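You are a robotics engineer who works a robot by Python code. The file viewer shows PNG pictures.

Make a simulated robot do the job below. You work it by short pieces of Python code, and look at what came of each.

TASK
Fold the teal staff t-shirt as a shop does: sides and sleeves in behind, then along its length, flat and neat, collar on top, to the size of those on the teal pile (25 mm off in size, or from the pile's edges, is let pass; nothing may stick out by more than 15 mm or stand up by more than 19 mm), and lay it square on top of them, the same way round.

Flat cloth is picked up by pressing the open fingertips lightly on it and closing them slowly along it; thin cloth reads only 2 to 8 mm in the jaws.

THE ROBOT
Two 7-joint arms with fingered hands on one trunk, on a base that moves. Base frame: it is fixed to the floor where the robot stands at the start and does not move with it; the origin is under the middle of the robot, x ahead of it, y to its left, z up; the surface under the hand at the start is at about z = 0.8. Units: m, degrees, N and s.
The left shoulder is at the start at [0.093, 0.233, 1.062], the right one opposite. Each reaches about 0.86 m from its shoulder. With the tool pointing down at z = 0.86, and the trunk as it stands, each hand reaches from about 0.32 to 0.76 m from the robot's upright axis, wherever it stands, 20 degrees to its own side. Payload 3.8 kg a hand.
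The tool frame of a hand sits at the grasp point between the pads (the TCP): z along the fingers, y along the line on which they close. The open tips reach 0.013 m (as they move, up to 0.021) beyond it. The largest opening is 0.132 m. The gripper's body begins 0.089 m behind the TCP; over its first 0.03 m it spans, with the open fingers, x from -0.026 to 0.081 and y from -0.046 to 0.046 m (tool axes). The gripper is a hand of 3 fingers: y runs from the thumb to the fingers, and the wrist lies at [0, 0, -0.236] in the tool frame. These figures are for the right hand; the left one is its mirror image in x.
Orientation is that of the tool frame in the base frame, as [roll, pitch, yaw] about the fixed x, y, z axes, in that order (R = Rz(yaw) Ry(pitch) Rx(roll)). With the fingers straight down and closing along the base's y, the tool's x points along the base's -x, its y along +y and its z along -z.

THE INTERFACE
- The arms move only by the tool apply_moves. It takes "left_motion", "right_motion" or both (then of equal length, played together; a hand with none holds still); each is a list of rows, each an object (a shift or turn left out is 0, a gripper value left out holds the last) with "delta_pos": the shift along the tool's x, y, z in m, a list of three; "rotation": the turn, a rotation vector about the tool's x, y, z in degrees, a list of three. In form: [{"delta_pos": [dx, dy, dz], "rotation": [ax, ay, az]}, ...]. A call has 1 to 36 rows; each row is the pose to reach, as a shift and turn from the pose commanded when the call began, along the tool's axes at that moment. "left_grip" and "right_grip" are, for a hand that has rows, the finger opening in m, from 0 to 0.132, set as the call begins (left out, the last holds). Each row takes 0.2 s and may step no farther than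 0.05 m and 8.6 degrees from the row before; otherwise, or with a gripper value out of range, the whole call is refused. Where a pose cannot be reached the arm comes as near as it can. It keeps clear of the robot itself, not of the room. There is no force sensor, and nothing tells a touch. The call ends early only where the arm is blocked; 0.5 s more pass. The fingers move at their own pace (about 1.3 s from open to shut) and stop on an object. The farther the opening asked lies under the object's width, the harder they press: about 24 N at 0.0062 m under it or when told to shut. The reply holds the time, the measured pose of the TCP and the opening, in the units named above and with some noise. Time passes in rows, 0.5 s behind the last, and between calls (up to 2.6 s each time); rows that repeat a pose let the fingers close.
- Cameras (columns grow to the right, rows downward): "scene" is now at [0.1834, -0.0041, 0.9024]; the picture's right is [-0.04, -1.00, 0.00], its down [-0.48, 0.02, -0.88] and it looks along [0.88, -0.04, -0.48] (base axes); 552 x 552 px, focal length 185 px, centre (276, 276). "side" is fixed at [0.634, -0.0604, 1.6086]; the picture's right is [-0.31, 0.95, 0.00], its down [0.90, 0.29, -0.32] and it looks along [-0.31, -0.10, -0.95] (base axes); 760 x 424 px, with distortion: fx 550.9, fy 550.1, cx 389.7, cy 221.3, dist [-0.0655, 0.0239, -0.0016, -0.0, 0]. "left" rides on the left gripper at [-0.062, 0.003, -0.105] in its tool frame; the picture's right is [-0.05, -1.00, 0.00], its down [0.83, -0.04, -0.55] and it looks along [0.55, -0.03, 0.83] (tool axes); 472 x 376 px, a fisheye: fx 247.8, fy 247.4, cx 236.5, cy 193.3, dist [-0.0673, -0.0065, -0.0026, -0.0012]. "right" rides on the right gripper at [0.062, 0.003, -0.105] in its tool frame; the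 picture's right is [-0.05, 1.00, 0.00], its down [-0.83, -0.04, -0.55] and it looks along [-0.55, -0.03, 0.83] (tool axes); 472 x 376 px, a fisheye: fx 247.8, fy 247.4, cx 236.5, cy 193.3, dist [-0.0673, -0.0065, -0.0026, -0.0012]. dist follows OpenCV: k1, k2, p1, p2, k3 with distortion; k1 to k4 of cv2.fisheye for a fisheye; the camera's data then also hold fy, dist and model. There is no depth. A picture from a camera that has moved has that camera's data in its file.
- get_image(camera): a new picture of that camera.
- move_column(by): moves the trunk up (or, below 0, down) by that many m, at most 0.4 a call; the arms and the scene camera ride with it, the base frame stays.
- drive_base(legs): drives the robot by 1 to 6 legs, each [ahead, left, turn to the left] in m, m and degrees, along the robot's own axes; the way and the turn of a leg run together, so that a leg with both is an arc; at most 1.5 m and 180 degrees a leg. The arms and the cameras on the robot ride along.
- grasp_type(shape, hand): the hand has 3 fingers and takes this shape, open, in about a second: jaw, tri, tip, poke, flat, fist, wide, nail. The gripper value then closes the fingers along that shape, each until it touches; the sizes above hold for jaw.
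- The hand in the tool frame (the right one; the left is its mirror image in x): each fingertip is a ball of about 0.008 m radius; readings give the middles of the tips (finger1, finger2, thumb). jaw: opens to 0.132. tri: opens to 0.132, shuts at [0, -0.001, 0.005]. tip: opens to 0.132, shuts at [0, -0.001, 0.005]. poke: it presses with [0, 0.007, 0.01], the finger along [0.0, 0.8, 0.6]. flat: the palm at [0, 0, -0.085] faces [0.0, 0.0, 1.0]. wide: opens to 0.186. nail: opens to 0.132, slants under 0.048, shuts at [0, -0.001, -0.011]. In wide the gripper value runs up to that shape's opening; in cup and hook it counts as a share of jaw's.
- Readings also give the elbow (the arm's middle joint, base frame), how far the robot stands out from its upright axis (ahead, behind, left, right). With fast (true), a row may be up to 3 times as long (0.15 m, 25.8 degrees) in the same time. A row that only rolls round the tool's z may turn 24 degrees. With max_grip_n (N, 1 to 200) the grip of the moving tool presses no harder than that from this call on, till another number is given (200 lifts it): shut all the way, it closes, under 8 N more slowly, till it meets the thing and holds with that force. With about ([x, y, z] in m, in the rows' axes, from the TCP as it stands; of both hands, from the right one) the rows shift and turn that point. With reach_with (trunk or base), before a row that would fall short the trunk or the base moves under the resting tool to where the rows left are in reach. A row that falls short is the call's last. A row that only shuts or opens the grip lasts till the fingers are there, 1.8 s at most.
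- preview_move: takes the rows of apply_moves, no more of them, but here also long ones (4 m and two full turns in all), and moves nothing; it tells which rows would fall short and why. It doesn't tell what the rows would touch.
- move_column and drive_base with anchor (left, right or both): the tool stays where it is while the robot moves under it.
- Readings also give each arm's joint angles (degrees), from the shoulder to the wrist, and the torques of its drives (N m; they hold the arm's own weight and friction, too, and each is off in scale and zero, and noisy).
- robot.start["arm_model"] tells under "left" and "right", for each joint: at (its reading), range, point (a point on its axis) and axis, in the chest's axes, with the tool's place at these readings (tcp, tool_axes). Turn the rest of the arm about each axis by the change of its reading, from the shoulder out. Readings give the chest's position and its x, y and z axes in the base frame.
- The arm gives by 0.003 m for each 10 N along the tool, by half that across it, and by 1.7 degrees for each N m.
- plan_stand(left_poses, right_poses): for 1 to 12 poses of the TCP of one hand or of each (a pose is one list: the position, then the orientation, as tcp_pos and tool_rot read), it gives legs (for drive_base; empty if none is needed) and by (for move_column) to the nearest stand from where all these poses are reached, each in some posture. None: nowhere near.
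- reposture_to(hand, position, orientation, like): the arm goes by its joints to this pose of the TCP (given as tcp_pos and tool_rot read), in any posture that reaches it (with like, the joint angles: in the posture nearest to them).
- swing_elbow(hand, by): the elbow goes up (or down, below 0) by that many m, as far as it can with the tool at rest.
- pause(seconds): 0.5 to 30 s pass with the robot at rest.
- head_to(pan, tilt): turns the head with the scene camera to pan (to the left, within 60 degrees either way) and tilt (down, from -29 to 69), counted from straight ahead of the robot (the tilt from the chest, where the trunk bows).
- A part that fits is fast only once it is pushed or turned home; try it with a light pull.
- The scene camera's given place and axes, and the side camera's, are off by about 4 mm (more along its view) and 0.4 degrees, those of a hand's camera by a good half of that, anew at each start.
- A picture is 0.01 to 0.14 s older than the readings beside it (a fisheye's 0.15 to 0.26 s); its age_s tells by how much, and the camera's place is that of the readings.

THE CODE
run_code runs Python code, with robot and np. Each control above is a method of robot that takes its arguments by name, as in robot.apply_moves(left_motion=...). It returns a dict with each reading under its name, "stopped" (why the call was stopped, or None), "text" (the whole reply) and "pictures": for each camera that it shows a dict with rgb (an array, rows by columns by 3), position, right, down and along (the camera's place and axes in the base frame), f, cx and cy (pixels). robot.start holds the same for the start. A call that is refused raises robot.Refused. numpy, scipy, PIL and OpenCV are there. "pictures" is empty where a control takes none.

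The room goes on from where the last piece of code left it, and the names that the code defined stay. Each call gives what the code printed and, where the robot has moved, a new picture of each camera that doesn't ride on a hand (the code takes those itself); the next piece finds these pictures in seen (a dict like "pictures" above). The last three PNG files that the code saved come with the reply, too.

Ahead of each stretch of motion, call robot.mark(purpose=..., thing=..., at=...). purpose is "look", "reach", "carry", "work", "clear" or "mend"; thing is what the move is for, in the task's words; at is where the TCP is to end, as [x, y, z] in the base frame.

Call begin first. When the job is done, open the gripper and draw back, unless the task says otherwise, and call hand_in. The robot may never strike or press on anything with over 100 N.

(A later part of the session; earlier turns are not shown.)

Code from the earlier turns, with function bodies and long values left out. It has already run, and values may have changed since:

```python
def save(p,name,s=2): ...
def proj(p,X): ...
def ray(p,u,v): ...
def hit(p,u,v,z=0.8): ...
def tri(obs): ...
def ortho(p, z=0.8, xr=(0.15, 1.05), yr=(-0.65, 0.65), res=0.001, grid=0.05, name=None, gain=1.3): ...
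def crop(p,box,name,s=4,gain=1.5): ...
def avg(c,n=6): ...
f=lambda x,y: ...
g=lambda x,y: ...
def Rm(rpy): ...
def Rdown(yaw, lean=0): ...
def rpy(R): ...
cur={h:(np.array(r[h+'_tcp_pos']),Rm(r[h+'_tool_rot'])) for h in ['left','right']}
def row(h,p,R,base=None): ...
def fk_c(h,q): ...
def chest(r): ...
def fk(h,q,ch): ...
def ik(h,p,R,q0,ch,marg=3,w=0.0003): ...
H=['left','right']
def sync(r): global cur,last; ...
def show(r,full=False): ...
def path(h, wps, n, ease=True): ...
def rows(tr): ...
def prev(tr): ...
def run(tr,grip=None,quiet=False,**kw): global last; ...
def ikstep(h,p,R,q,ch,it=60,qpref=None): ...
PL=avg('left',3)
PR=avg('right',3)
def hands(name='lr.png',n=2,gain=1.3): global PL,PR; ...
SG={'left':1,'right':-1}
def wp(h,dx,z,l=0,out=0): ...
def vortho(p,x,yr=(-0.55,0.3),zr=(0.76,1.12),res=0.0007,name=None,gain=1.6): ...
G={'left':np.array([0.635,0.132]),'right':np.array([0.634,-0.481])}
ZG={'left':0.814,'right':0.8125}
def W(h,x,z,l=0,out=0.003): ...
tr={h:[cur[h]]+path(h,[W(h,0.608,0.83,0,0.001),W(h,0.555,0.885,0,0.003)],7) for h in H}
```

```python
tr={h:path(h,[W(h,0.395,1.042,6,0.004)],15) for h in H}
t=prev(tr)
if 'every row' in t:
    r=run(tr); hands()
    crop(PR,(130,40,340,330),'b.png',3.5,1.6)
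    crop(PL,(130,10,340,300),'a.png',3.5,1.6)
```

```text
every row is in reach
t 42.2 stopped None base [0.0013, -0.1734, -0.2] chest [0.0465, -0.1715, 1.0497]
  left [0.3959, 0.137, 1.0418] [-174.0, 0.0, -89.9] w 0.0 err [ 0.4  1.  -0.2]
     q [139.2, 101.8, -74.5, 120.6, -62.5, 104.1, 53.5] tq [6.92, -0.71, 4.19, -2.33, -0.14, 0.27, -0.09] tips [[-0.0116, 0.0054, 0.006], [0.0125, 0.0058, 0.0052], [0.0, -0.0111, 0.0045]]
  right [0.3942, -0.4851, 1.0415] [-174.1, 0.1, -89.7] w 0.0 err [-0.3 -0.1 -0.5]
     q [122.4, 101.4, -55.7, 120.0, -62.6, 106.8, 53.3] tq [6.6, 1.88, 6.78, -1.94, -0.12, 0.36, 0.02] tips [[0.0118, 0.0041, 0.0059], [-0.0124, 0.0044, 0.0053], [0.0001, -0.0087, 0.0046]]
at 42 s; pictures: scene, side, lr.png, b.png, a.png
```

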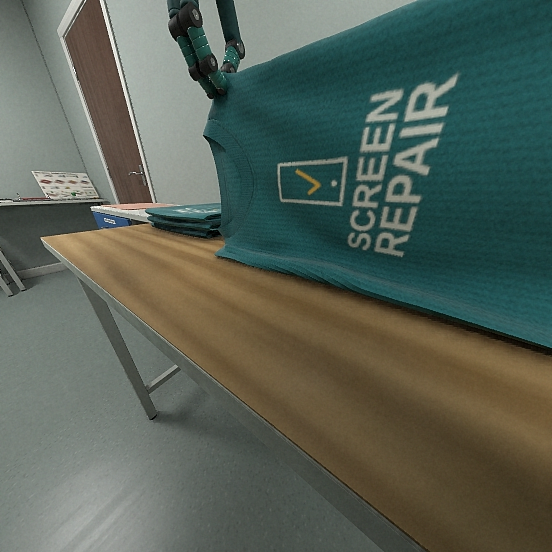

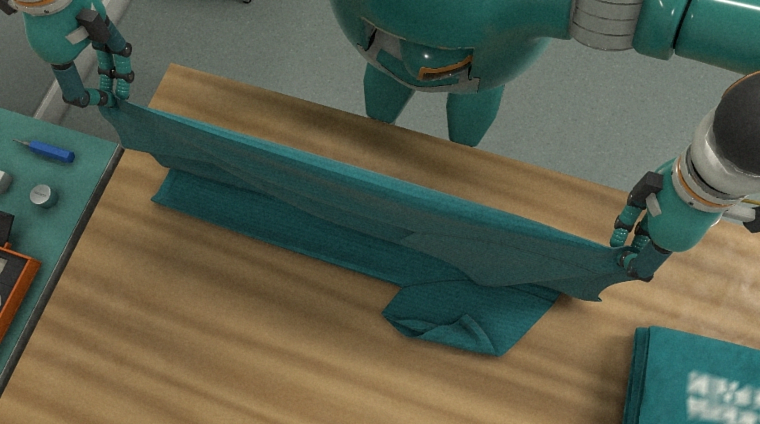

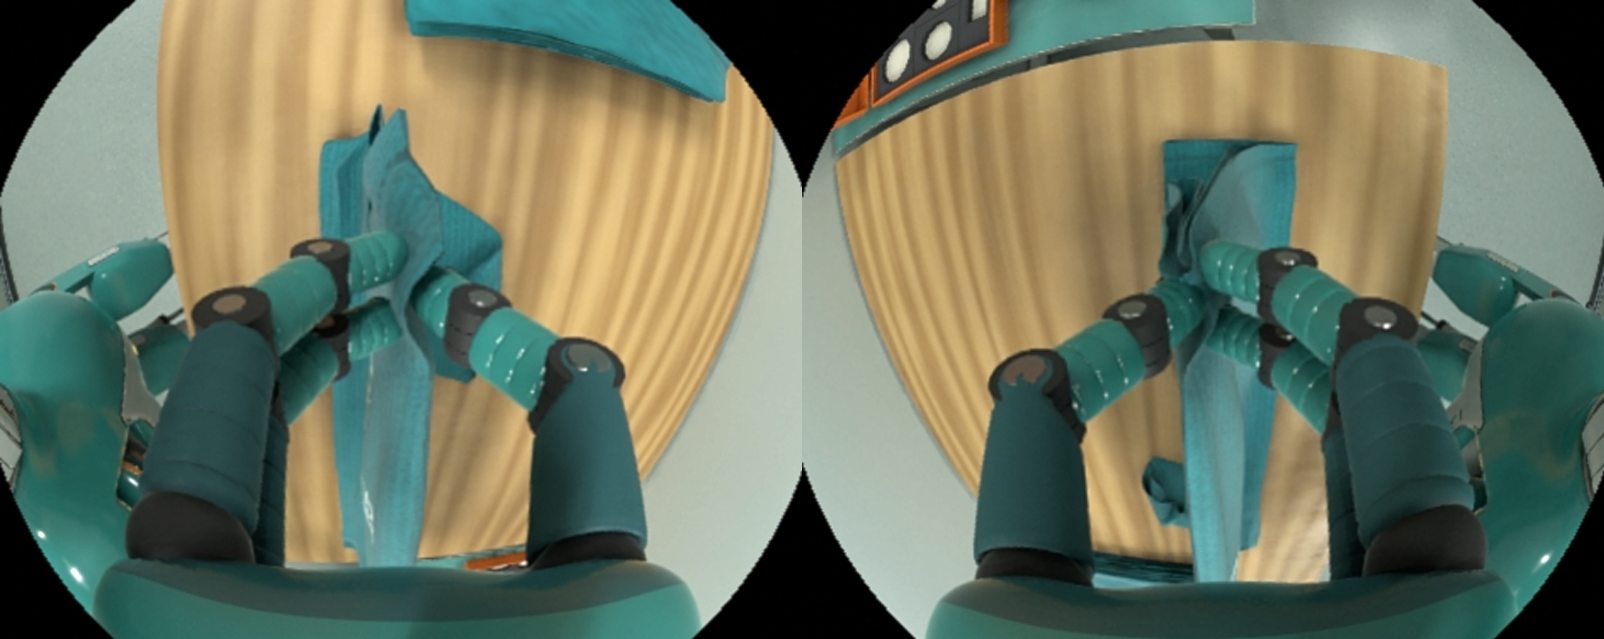

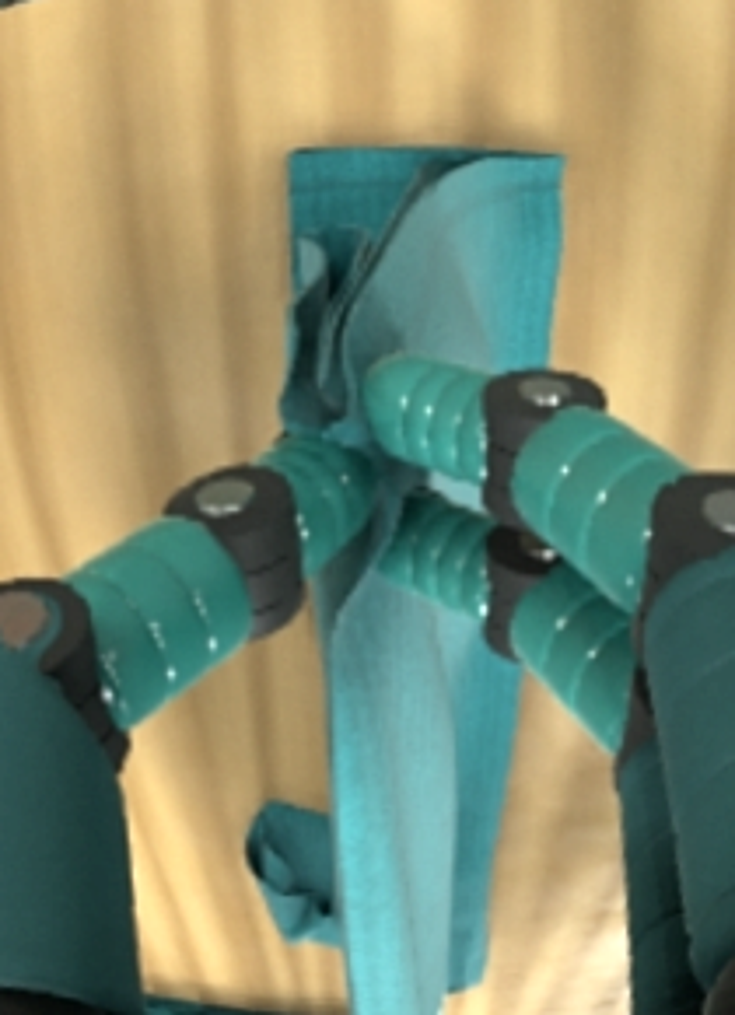

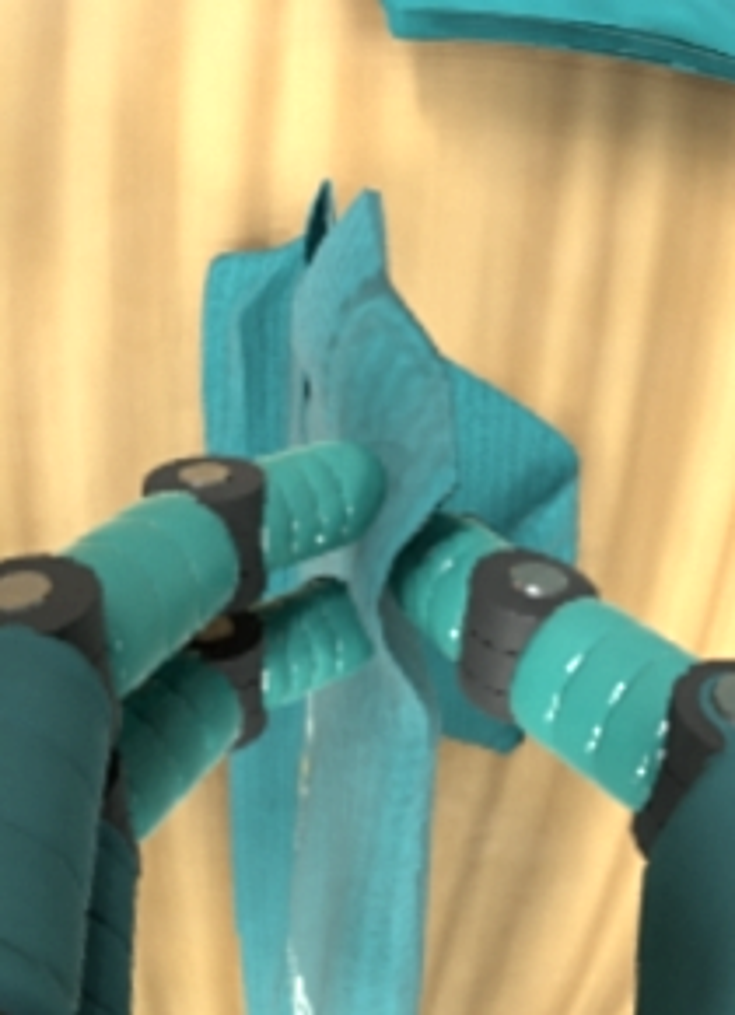

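```python
SD=avg('side',6)
crop(SD,(340,190,660,380),'a.png',4.6,2.2)
ortho(SD,z=0.805,xr=(0.25,0.7),yr=(-0.6,0.3),res=0.0006,name='o1.png',gain=1.8);
vortho(avg('scene',3),0.39,name='b.png',zr=(0.78,1.08),yr=(-0.3,0.25),res=0.0005);
```

```text
at 44 s; pictures: a.png, o1.png, b.png
```

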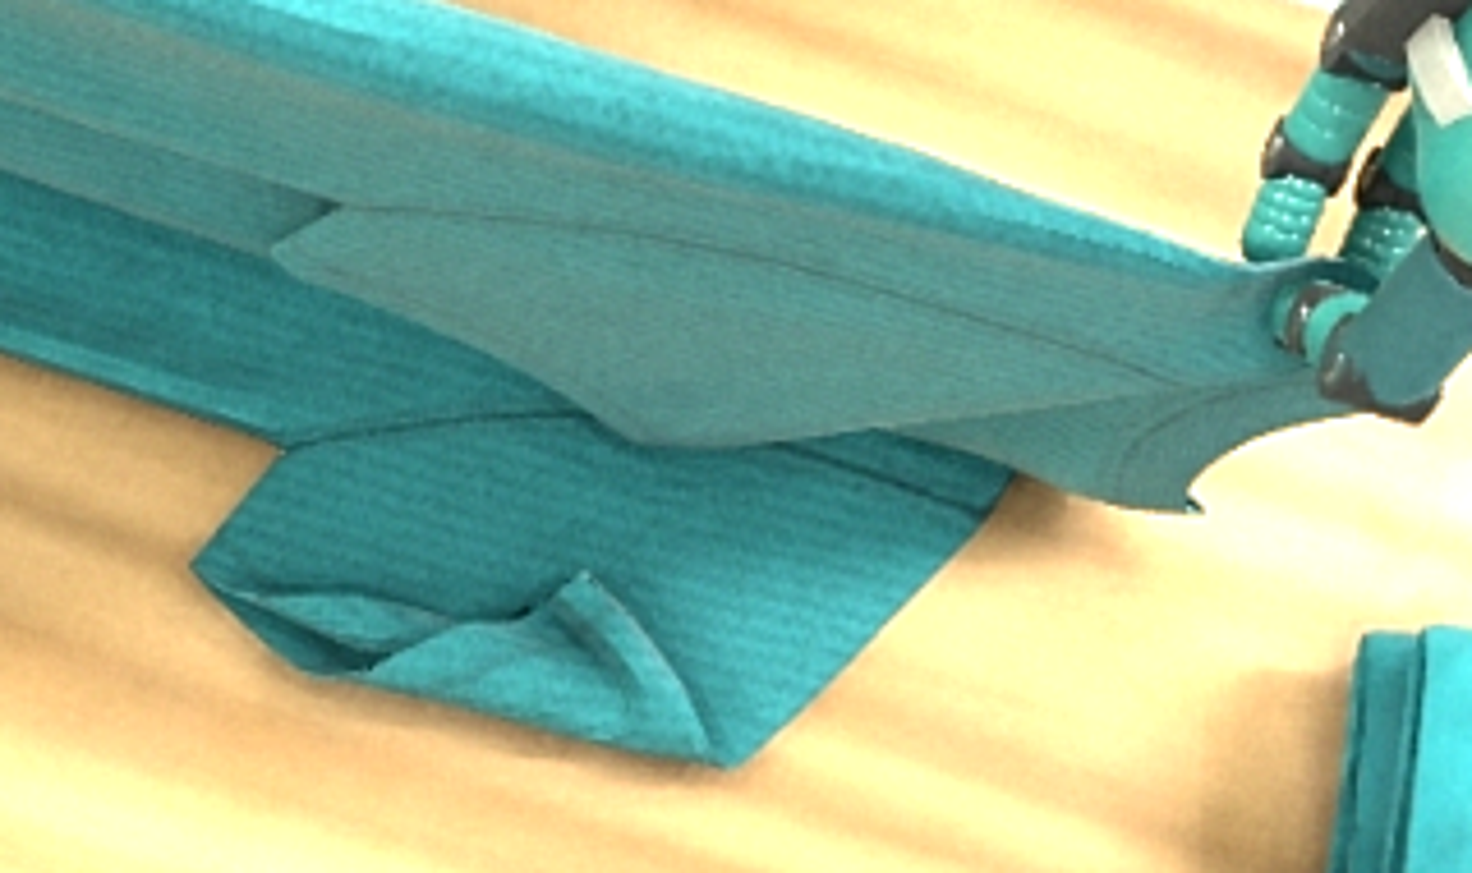

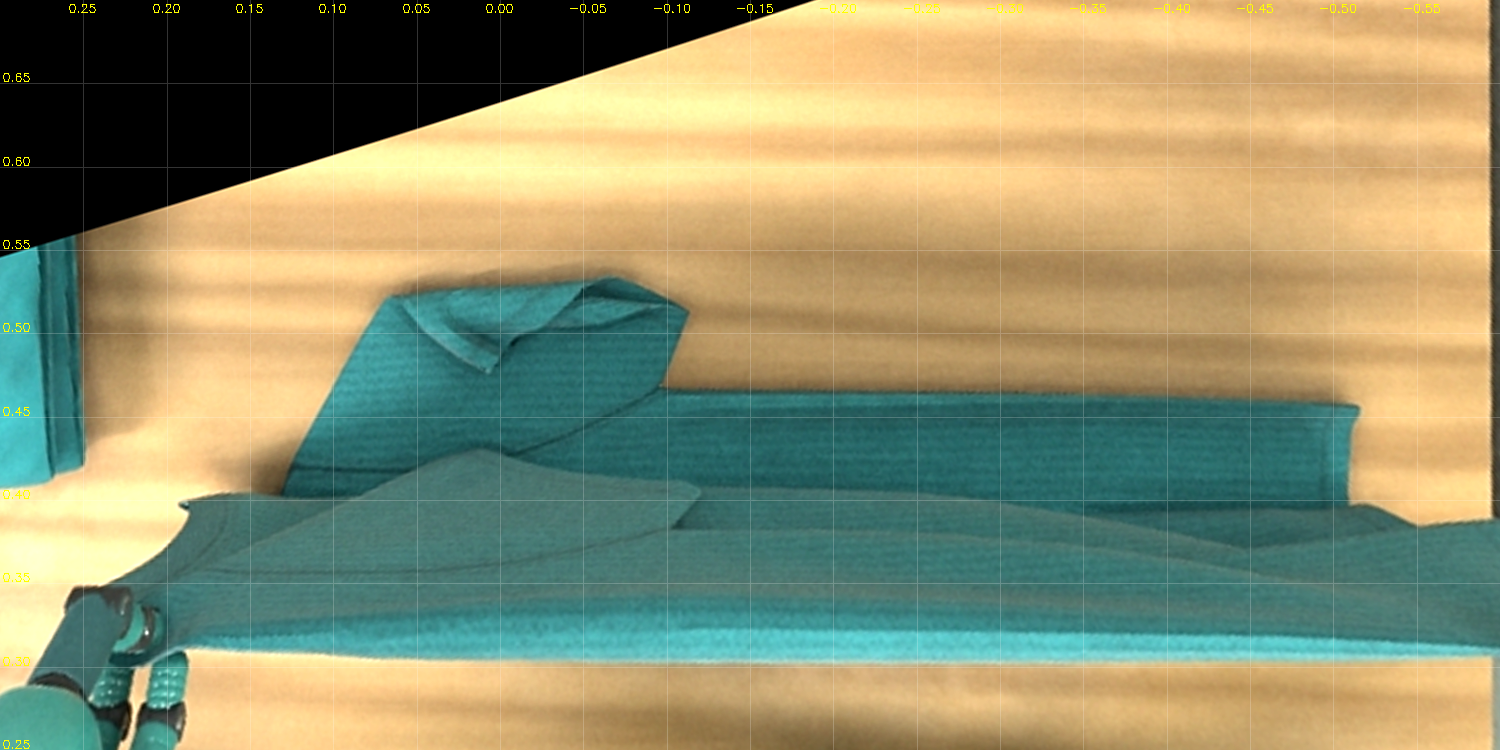

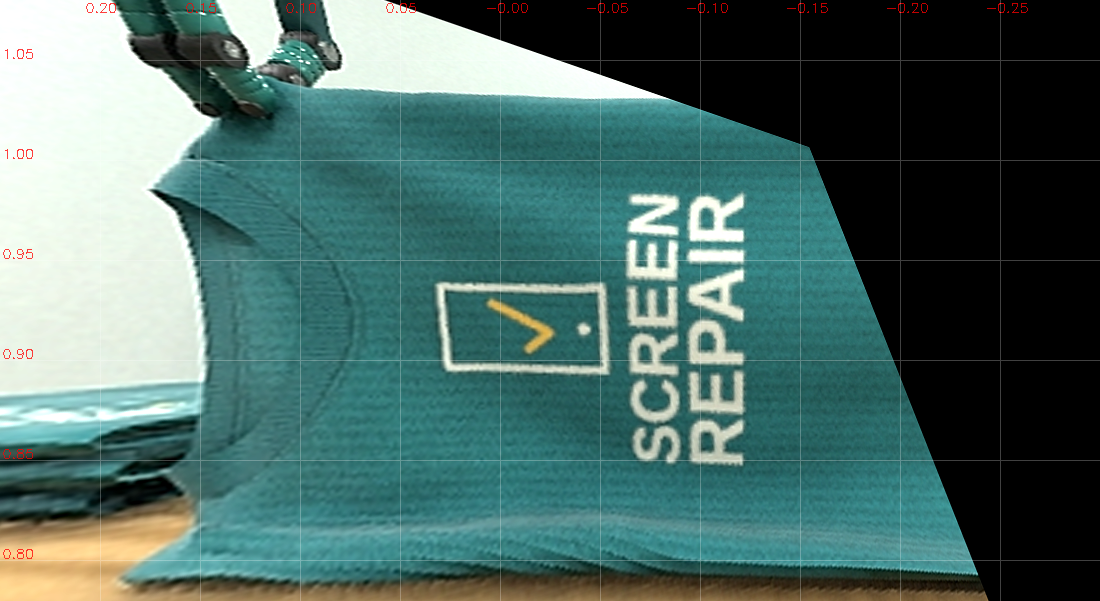

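```python
S=avg('scene',3)
cs=SD['position']
def sideray(x,y,z=0.805):
    u,v=proj(SD,np.array([x,y,z])); return (SD,float(u),float(v))
ff=lambda x,y:(200+x/3.5-0.5,150+y/3.5-0.5)
for n,a,b in [('far-left',(0.531,0.033),(400,306)),('near-left',(0.486,0.031),(362,335)),('near-right',(0.487,-0.057),(530,364)),('far-right',(0.532,-0.056),(552,334)),('R near',(0.436,-0.127),(682,427)),('R far',(0.582,-0.128),(703,349)),('corner',(0.365,0.152),(55,343))]:
    print(n,tri([sideray(*a),(S,*ff(*b))]))
gg=lambda x,y:(130+x/3.5-0.5,40+y/3.5-0.5)
ss=lambda x,y:(340+x/4.6-0.5,190+y/4.6-0.5)
hh=lambda x,y:(130+x/3.5-0.5,10+y/3.5-0.5)
print('sleeve fold left end',tri([(SD,*ss(730,768)),(PL,*hh(578,455))]))
print('sleeve corner',tri([(SD,*ss(192,565)),(PL,*hh(505,750))]))
crop(PR,(185,250,245,325),'b.png',13,1.8)
```

```text
far-left (array([0.532, 0.034, 0.819]), [0.0032, 0.0032])
near-left (array([0.485, 0.034, 0.811]), [0.0043, 0.0043])
near-right (array([ 0.487, -0.054,  0.811]), [0.0031, 0.0031])
far-right (array([ 0.533, -0.053,  0.815]), [0.0032, 0.0032])
R near (array([ 0.438, -0.122,  0.812]), [0.0039, 0.0039])
R far (array([ 0.582, -0.123,  0.807]), [0.005, 0.005])
corner (array([0.368, 0.15 , 0.816]), [0.0012, 0.0012])
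sleeve fold left end (array([0.519, 0.067, 0.795]), [0.0017, 0.0017])
sleeve corner (array([ 0.51 , -0.114,  0.789]), [0.0003, 0.0003])
at 44 s; pictures: b.png
```

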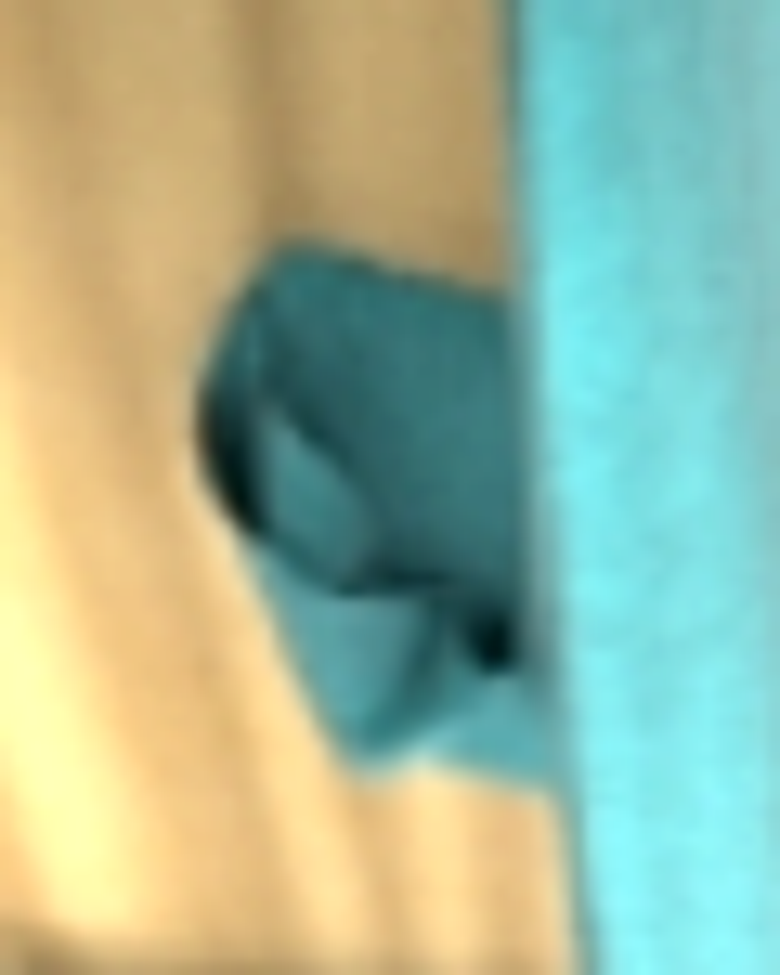

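```python
tr={h:path(h,[W(h,0.381,1.057,7,0.004)],4) for h in H}
t=prev(tr)
if 'every row' in t:
    r=run(tr); hands()
    SD=avg('side',4)
    crop(SD,(340,190,660,380),'a.png',4.6,2.2)
    ortho(SD,z=0.805,xr=(0.25,0.7),yr=(-0.6,0.3),res=0.0006,name='o1.png',gain=1.8);
```

```text
every row is in reach
t 44.9 stopped None base [0.0013, -0.1734, -0.2] chest [0.0463, -0.1716, 1.0497]
  left [0.3815, 0.1375, 1.0574] [-173.0, 0.3, -89.8] w 0.0 err [-0.   1.5  0.4]
     q [141.1, 102.8, -72.4, 121.7, -60.6, 106.5, 55.0] tq [6.16, -0.71, 3.67, -2.25, -0.16, 0.27, -0.05] tips [[-0.0116, 0.0054, 0.006], [0.0125, 0.0058, 0.0052], [0.0, -0.0111, 0.0045]]
  right [0.3802, -0.4852, 1.0571] [-173.0, 0.3, -90.1] w 0.0 err [-0.3 -0.2  0.1]
     q [124.2, 102.6, -53.8, 121.0, -60.4, 108.5, 55.0] tq [5.57, 1.07, 6.08, -2.22, -0.15, 0.19, -0.06] tips [[0.0118, 0.0041, 0.0059], [-0.0124, 0.0044, 0.0053], [0.0001, -0.0087, 0.0046]]
at 45 s; pictures: scene, side, lr.png, a.png, o1.png
```

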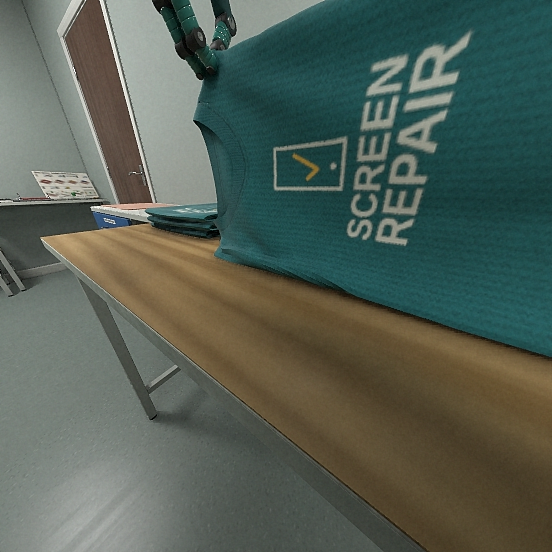

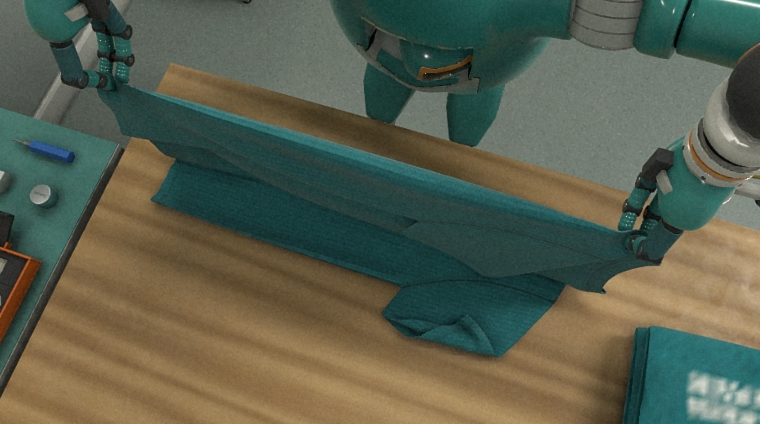

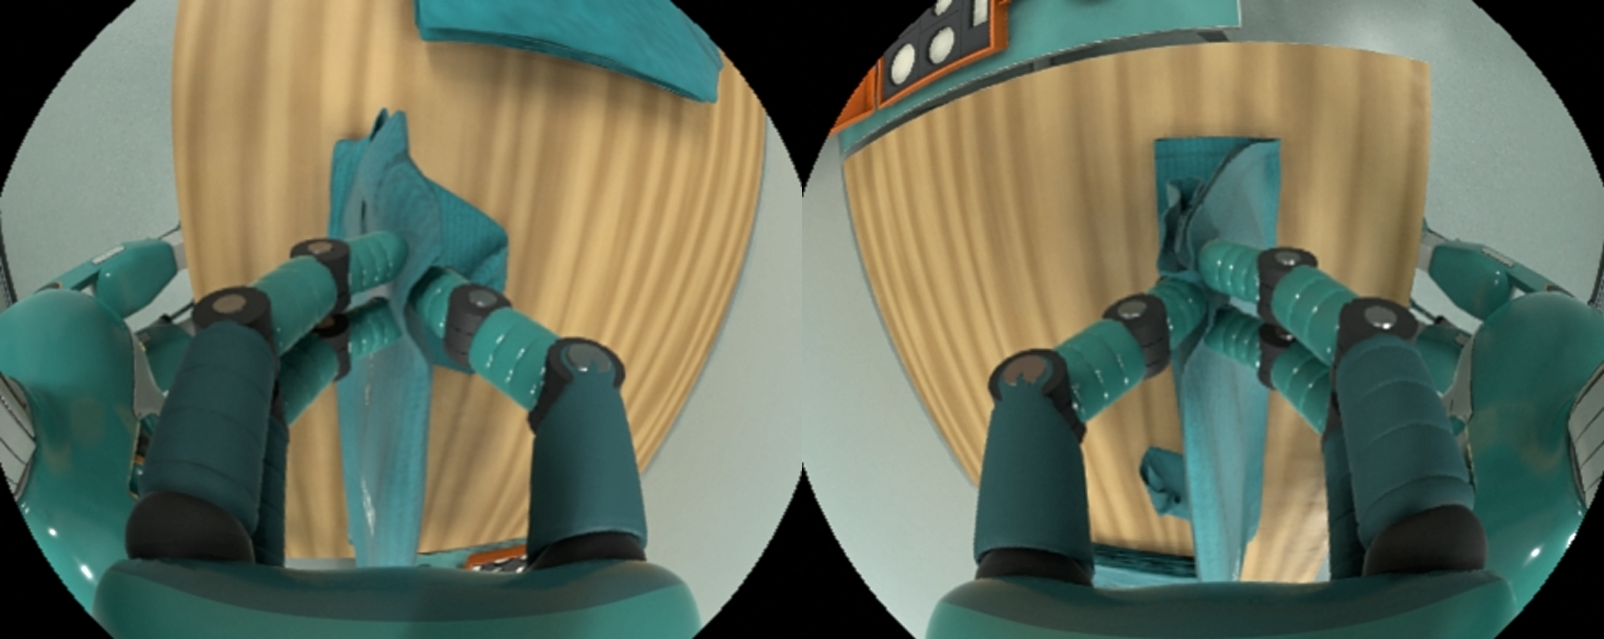

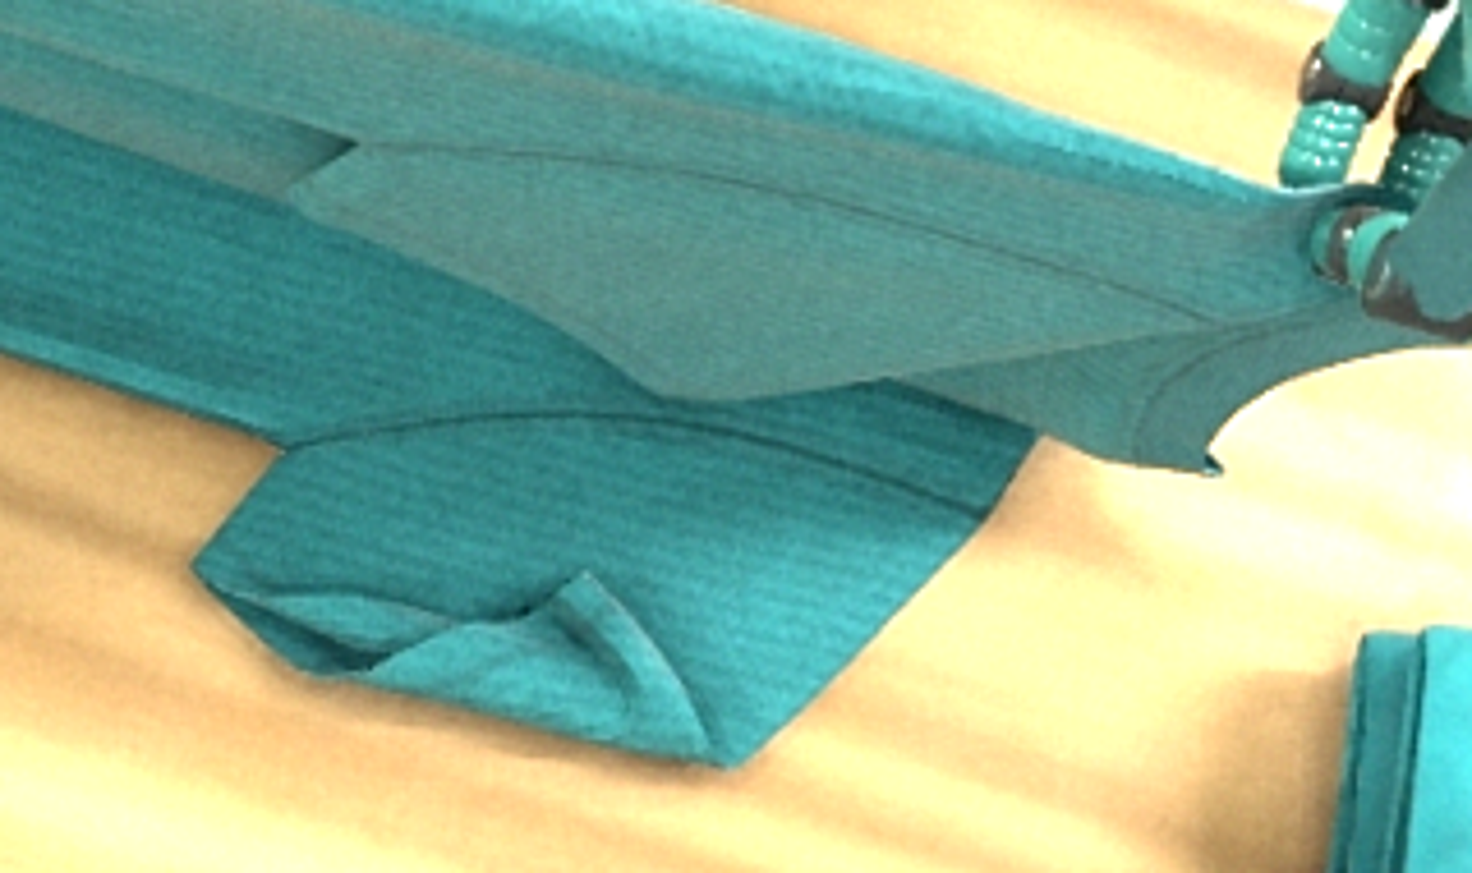

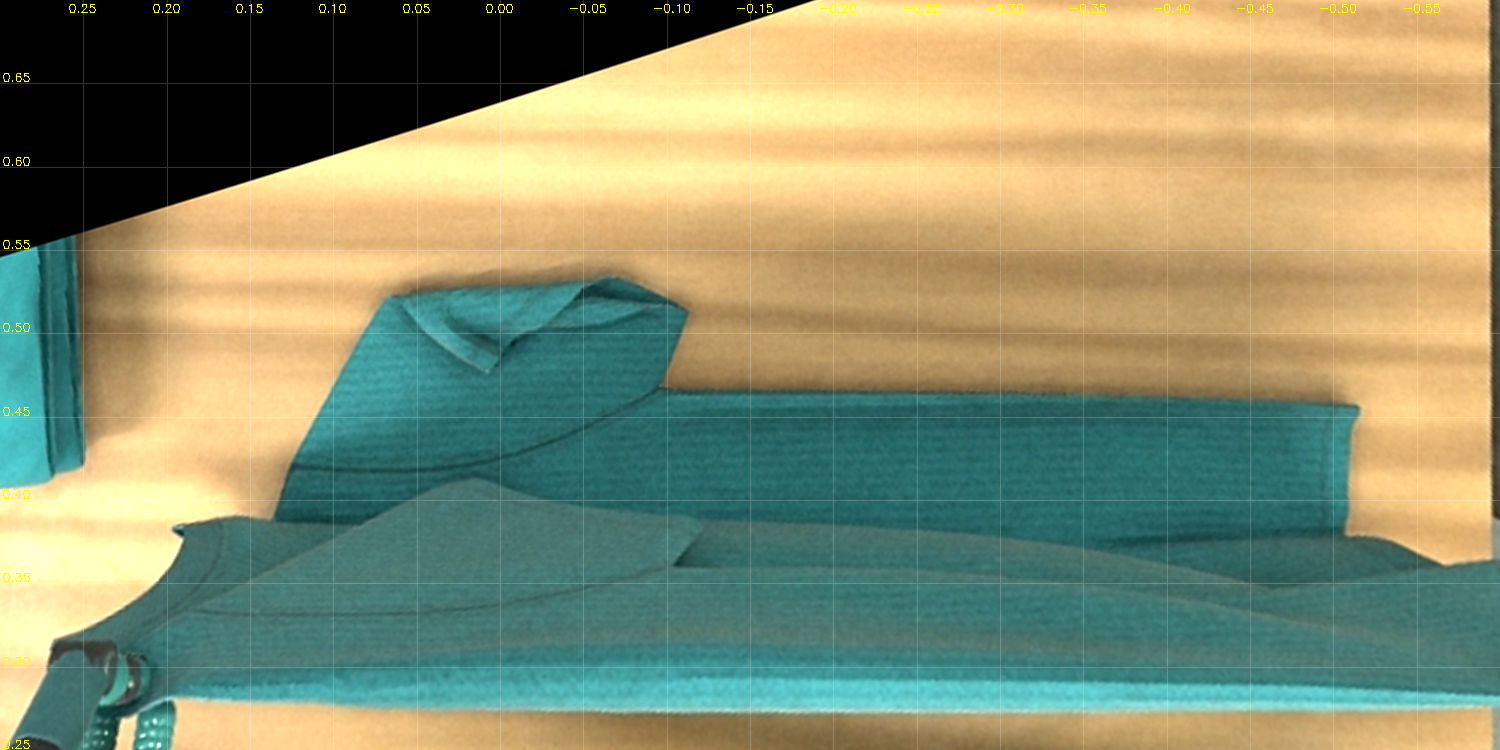

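```python
tr={h:path(h,[W(h,0.388,1.033,6,0.004),W(h,0.425,1.005,5,0.004),W(h,0.505,0.918,0,0.004)],14) for h in H}
t=prev(tr)
if 'every row' in t:
    r=run(tr); hands()
    SD=avg('side',4)
    crop(SD,(100,150,660,424),'a.png',2.7,2.0)
    ortho(SD,z=0.805,xr=(0.25,0.7),yr=(-0.6,0.3),res=0.0006,name='o1.png',gain=1.8);
```

```text
every row is in reach
t 49.0 stopped None base [0.0013, -0.1734, -0.2] chest [0.0466, -0.1714, 1.0491]
  left [0.506, 0.1369, 0.9179] [180.0, 0.2, -90.0] w 0.0 err [ 0.5  0.9 -0.1]
     q [126.6, 87.8, -87.7, 103.8, -73.6, 89.3, 43.0] tq [11.72, 3.27, 5.25, -0.56, -0.18, 0.23, -0.02] tips [[-0.0116, 0.0054, 0.006], [0.0125, 0.0058, 0.0052], [0.0, -0.0111, 0.0045]]
  right [0.5048, -0.4851, 0.9174] [-179.9, 0.0, -89.9] w 0.0 err [ 0.3 -0.1 -0.6]
     q [110.9, 87.0, -67.5, 103.6, -77.4, 95.5, 43.7] tq [9.53, 4.86, 8.46, -1.03, -0.17, 0.19, 0.0] tips [[0.0118, 0.0041, 0.0059], [-0.0124, 0.0044, 0.0053], [0.0001, -0.0087, 0.0046]]
at 49 s; pictures: scene, side, lr.png, a.png, o1.png
```

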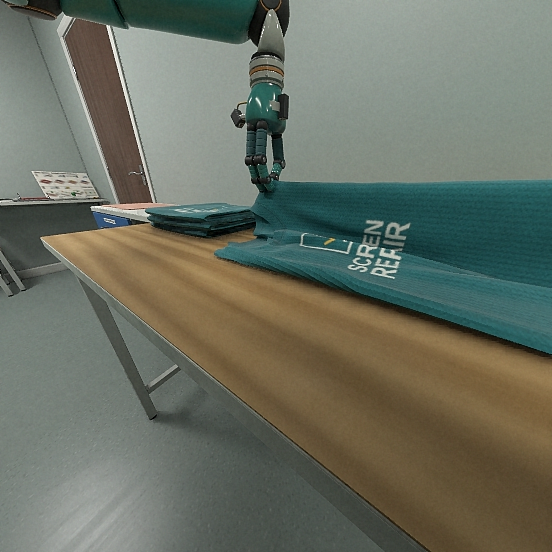

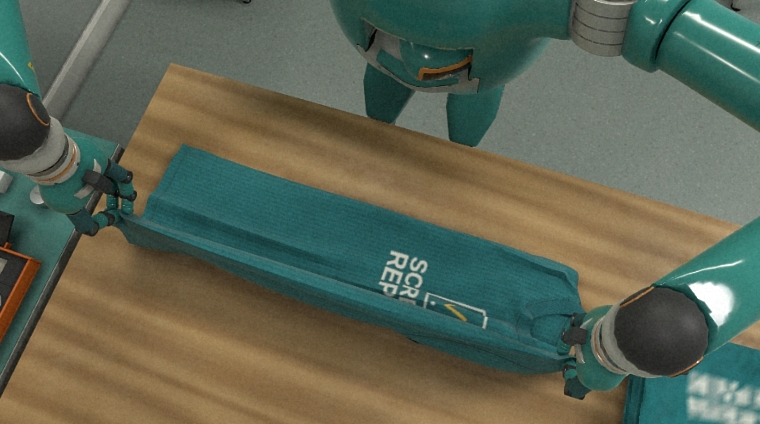

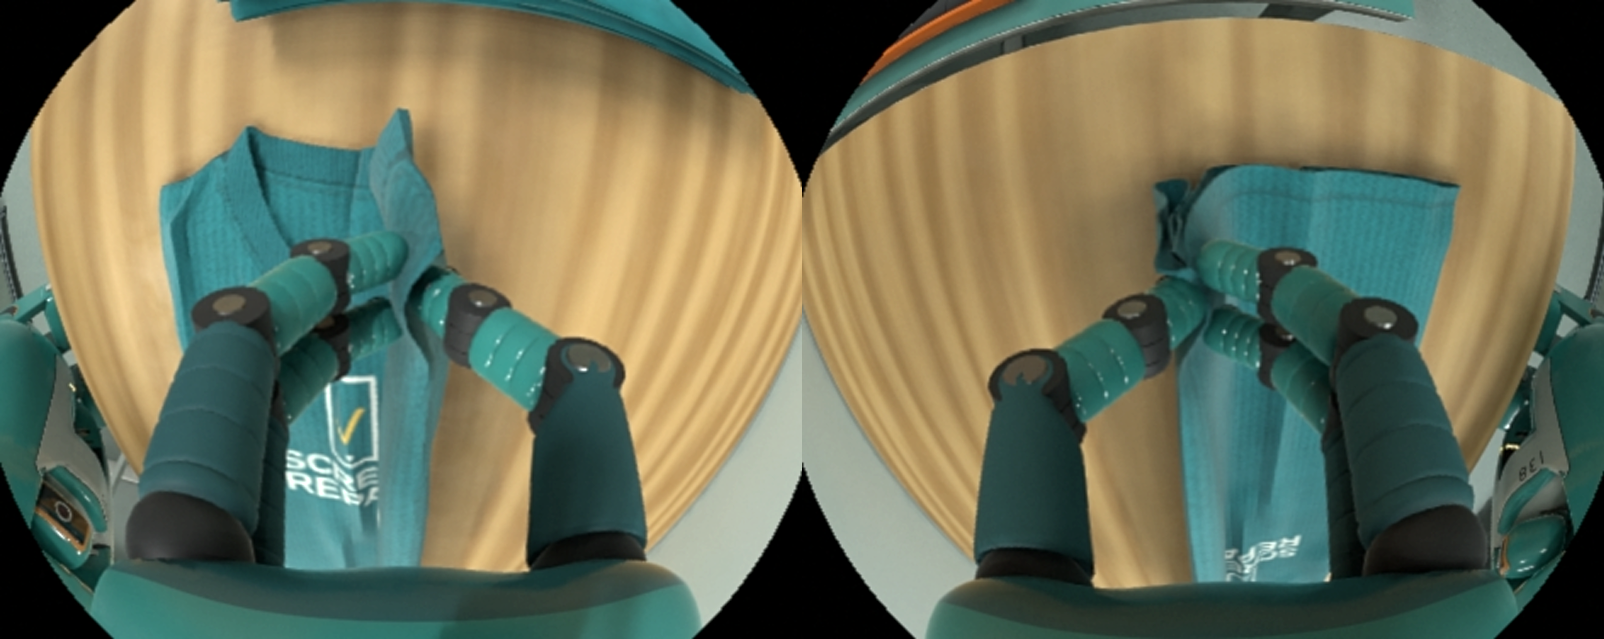

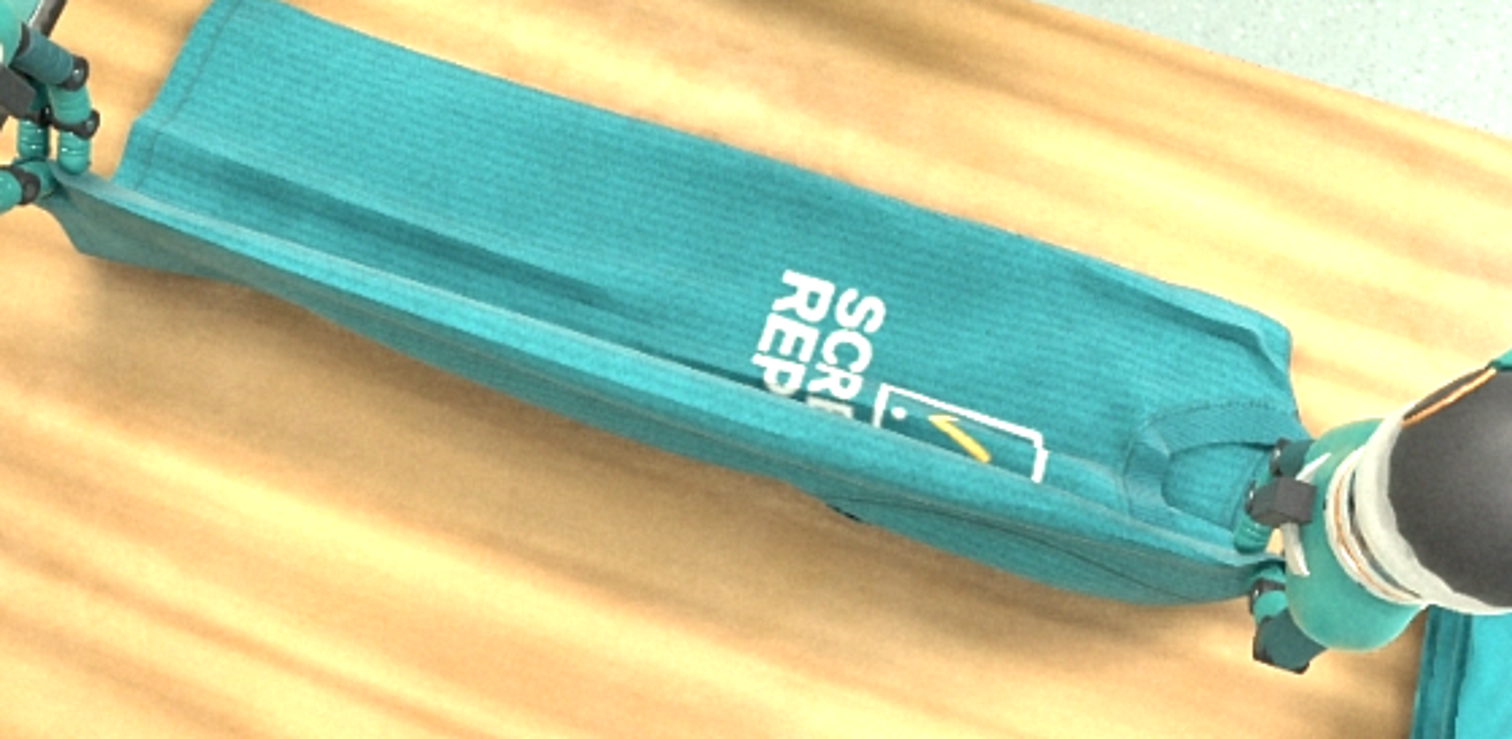

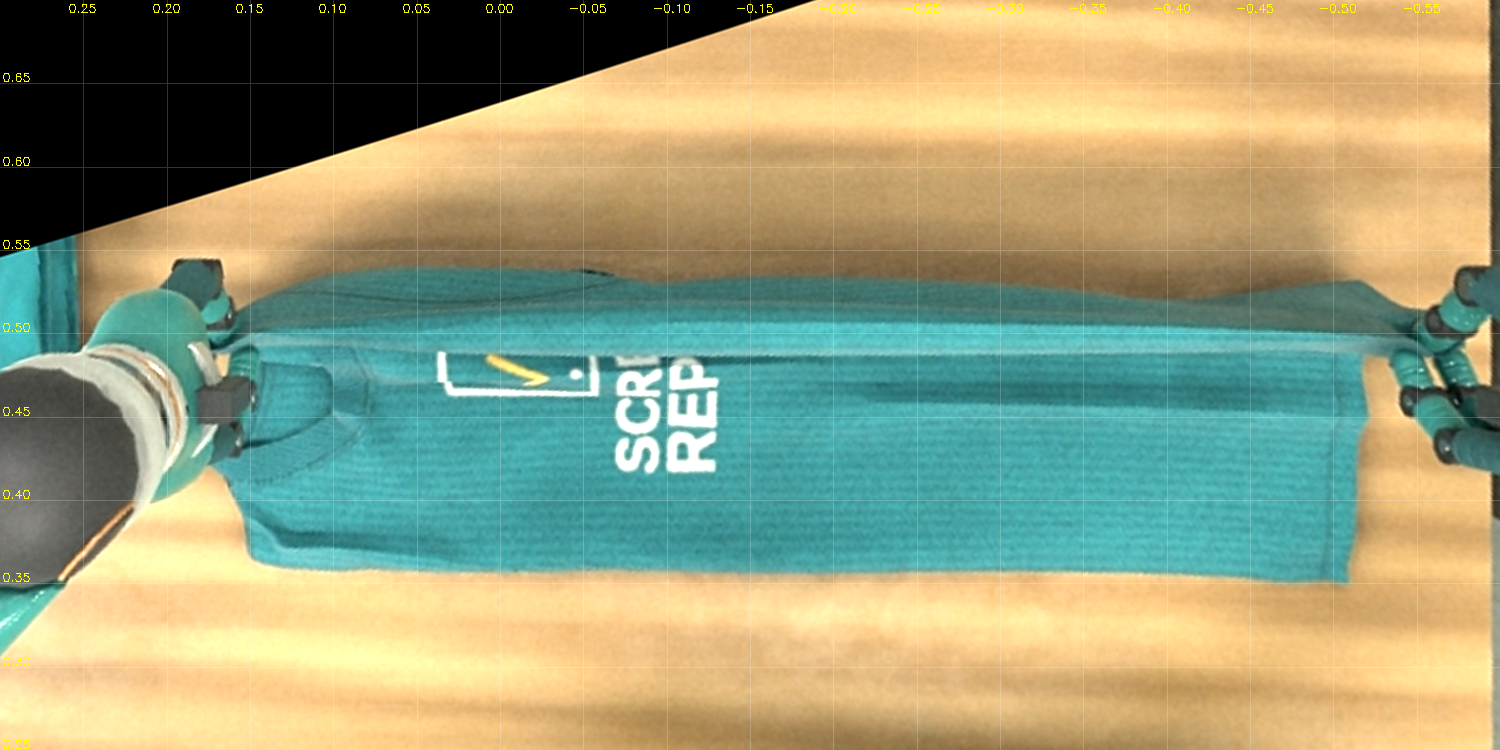

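```python
tr={h:path(h,[W(h,0.545,0.89,-3,0.004),W(h,0.605,0.843,-8,0.004),W(h,0.630,0.826,-10,0.004)],12) for h in H}
t=prev(tr)
if 'every row' in t:
    r=run(tr); hands()
    SD=avg('side',4)
    crop(avg('scene',3),(200,170,552,400),'a.png',4,1.6)
    ortho(SD,z=0.808,xr=(0.25,0.7),yr=(-0.6,0.3),res=0.0006,name='o1.png',gain=1.6);
```

```text
every row is in reach
t 52.7 stopped None base [0.0013, -0.1734, -0.2] chest [0.0463, -0.1714, 1.0491]
  left [0.6309, 0.1366, 0.8262] [170.1, 0.1, -89.8] w 0.0 err [0.4 0.6 0.2]
     q [117.1, 57.9, -91.6, 52.6, -71.7, 92.1, 19.1] tq [16.63, 5.66, 3.36, -1.43, -0.28, 0.15, -0.11] tips [[-0.0116, 0.0054, 0.006], [0.0125, 0.0058, 0.0052], [0.0006, -0.01, 0.0044]]
  right [0.6289, -0.4848, 0.8261] [170.3, 0.1, -89.7] w 0.0 err [-0.6  0.2  0.1]
     q [109.3, 57.6, -73.7, 52.9, -84.1, 98.5, 19.7] tq [14.62, 6.52, 6.19, -0.41, -0.18, 0.2, 0.02] tips [[0.0118, 0.0041, 0.0059], [-0.0124, 0.0044, 0.0053], [0.0001, -0.0087, 0.0046]]
at 53 s; pictures: scene, side, lr.png, a.png, o1.png
```

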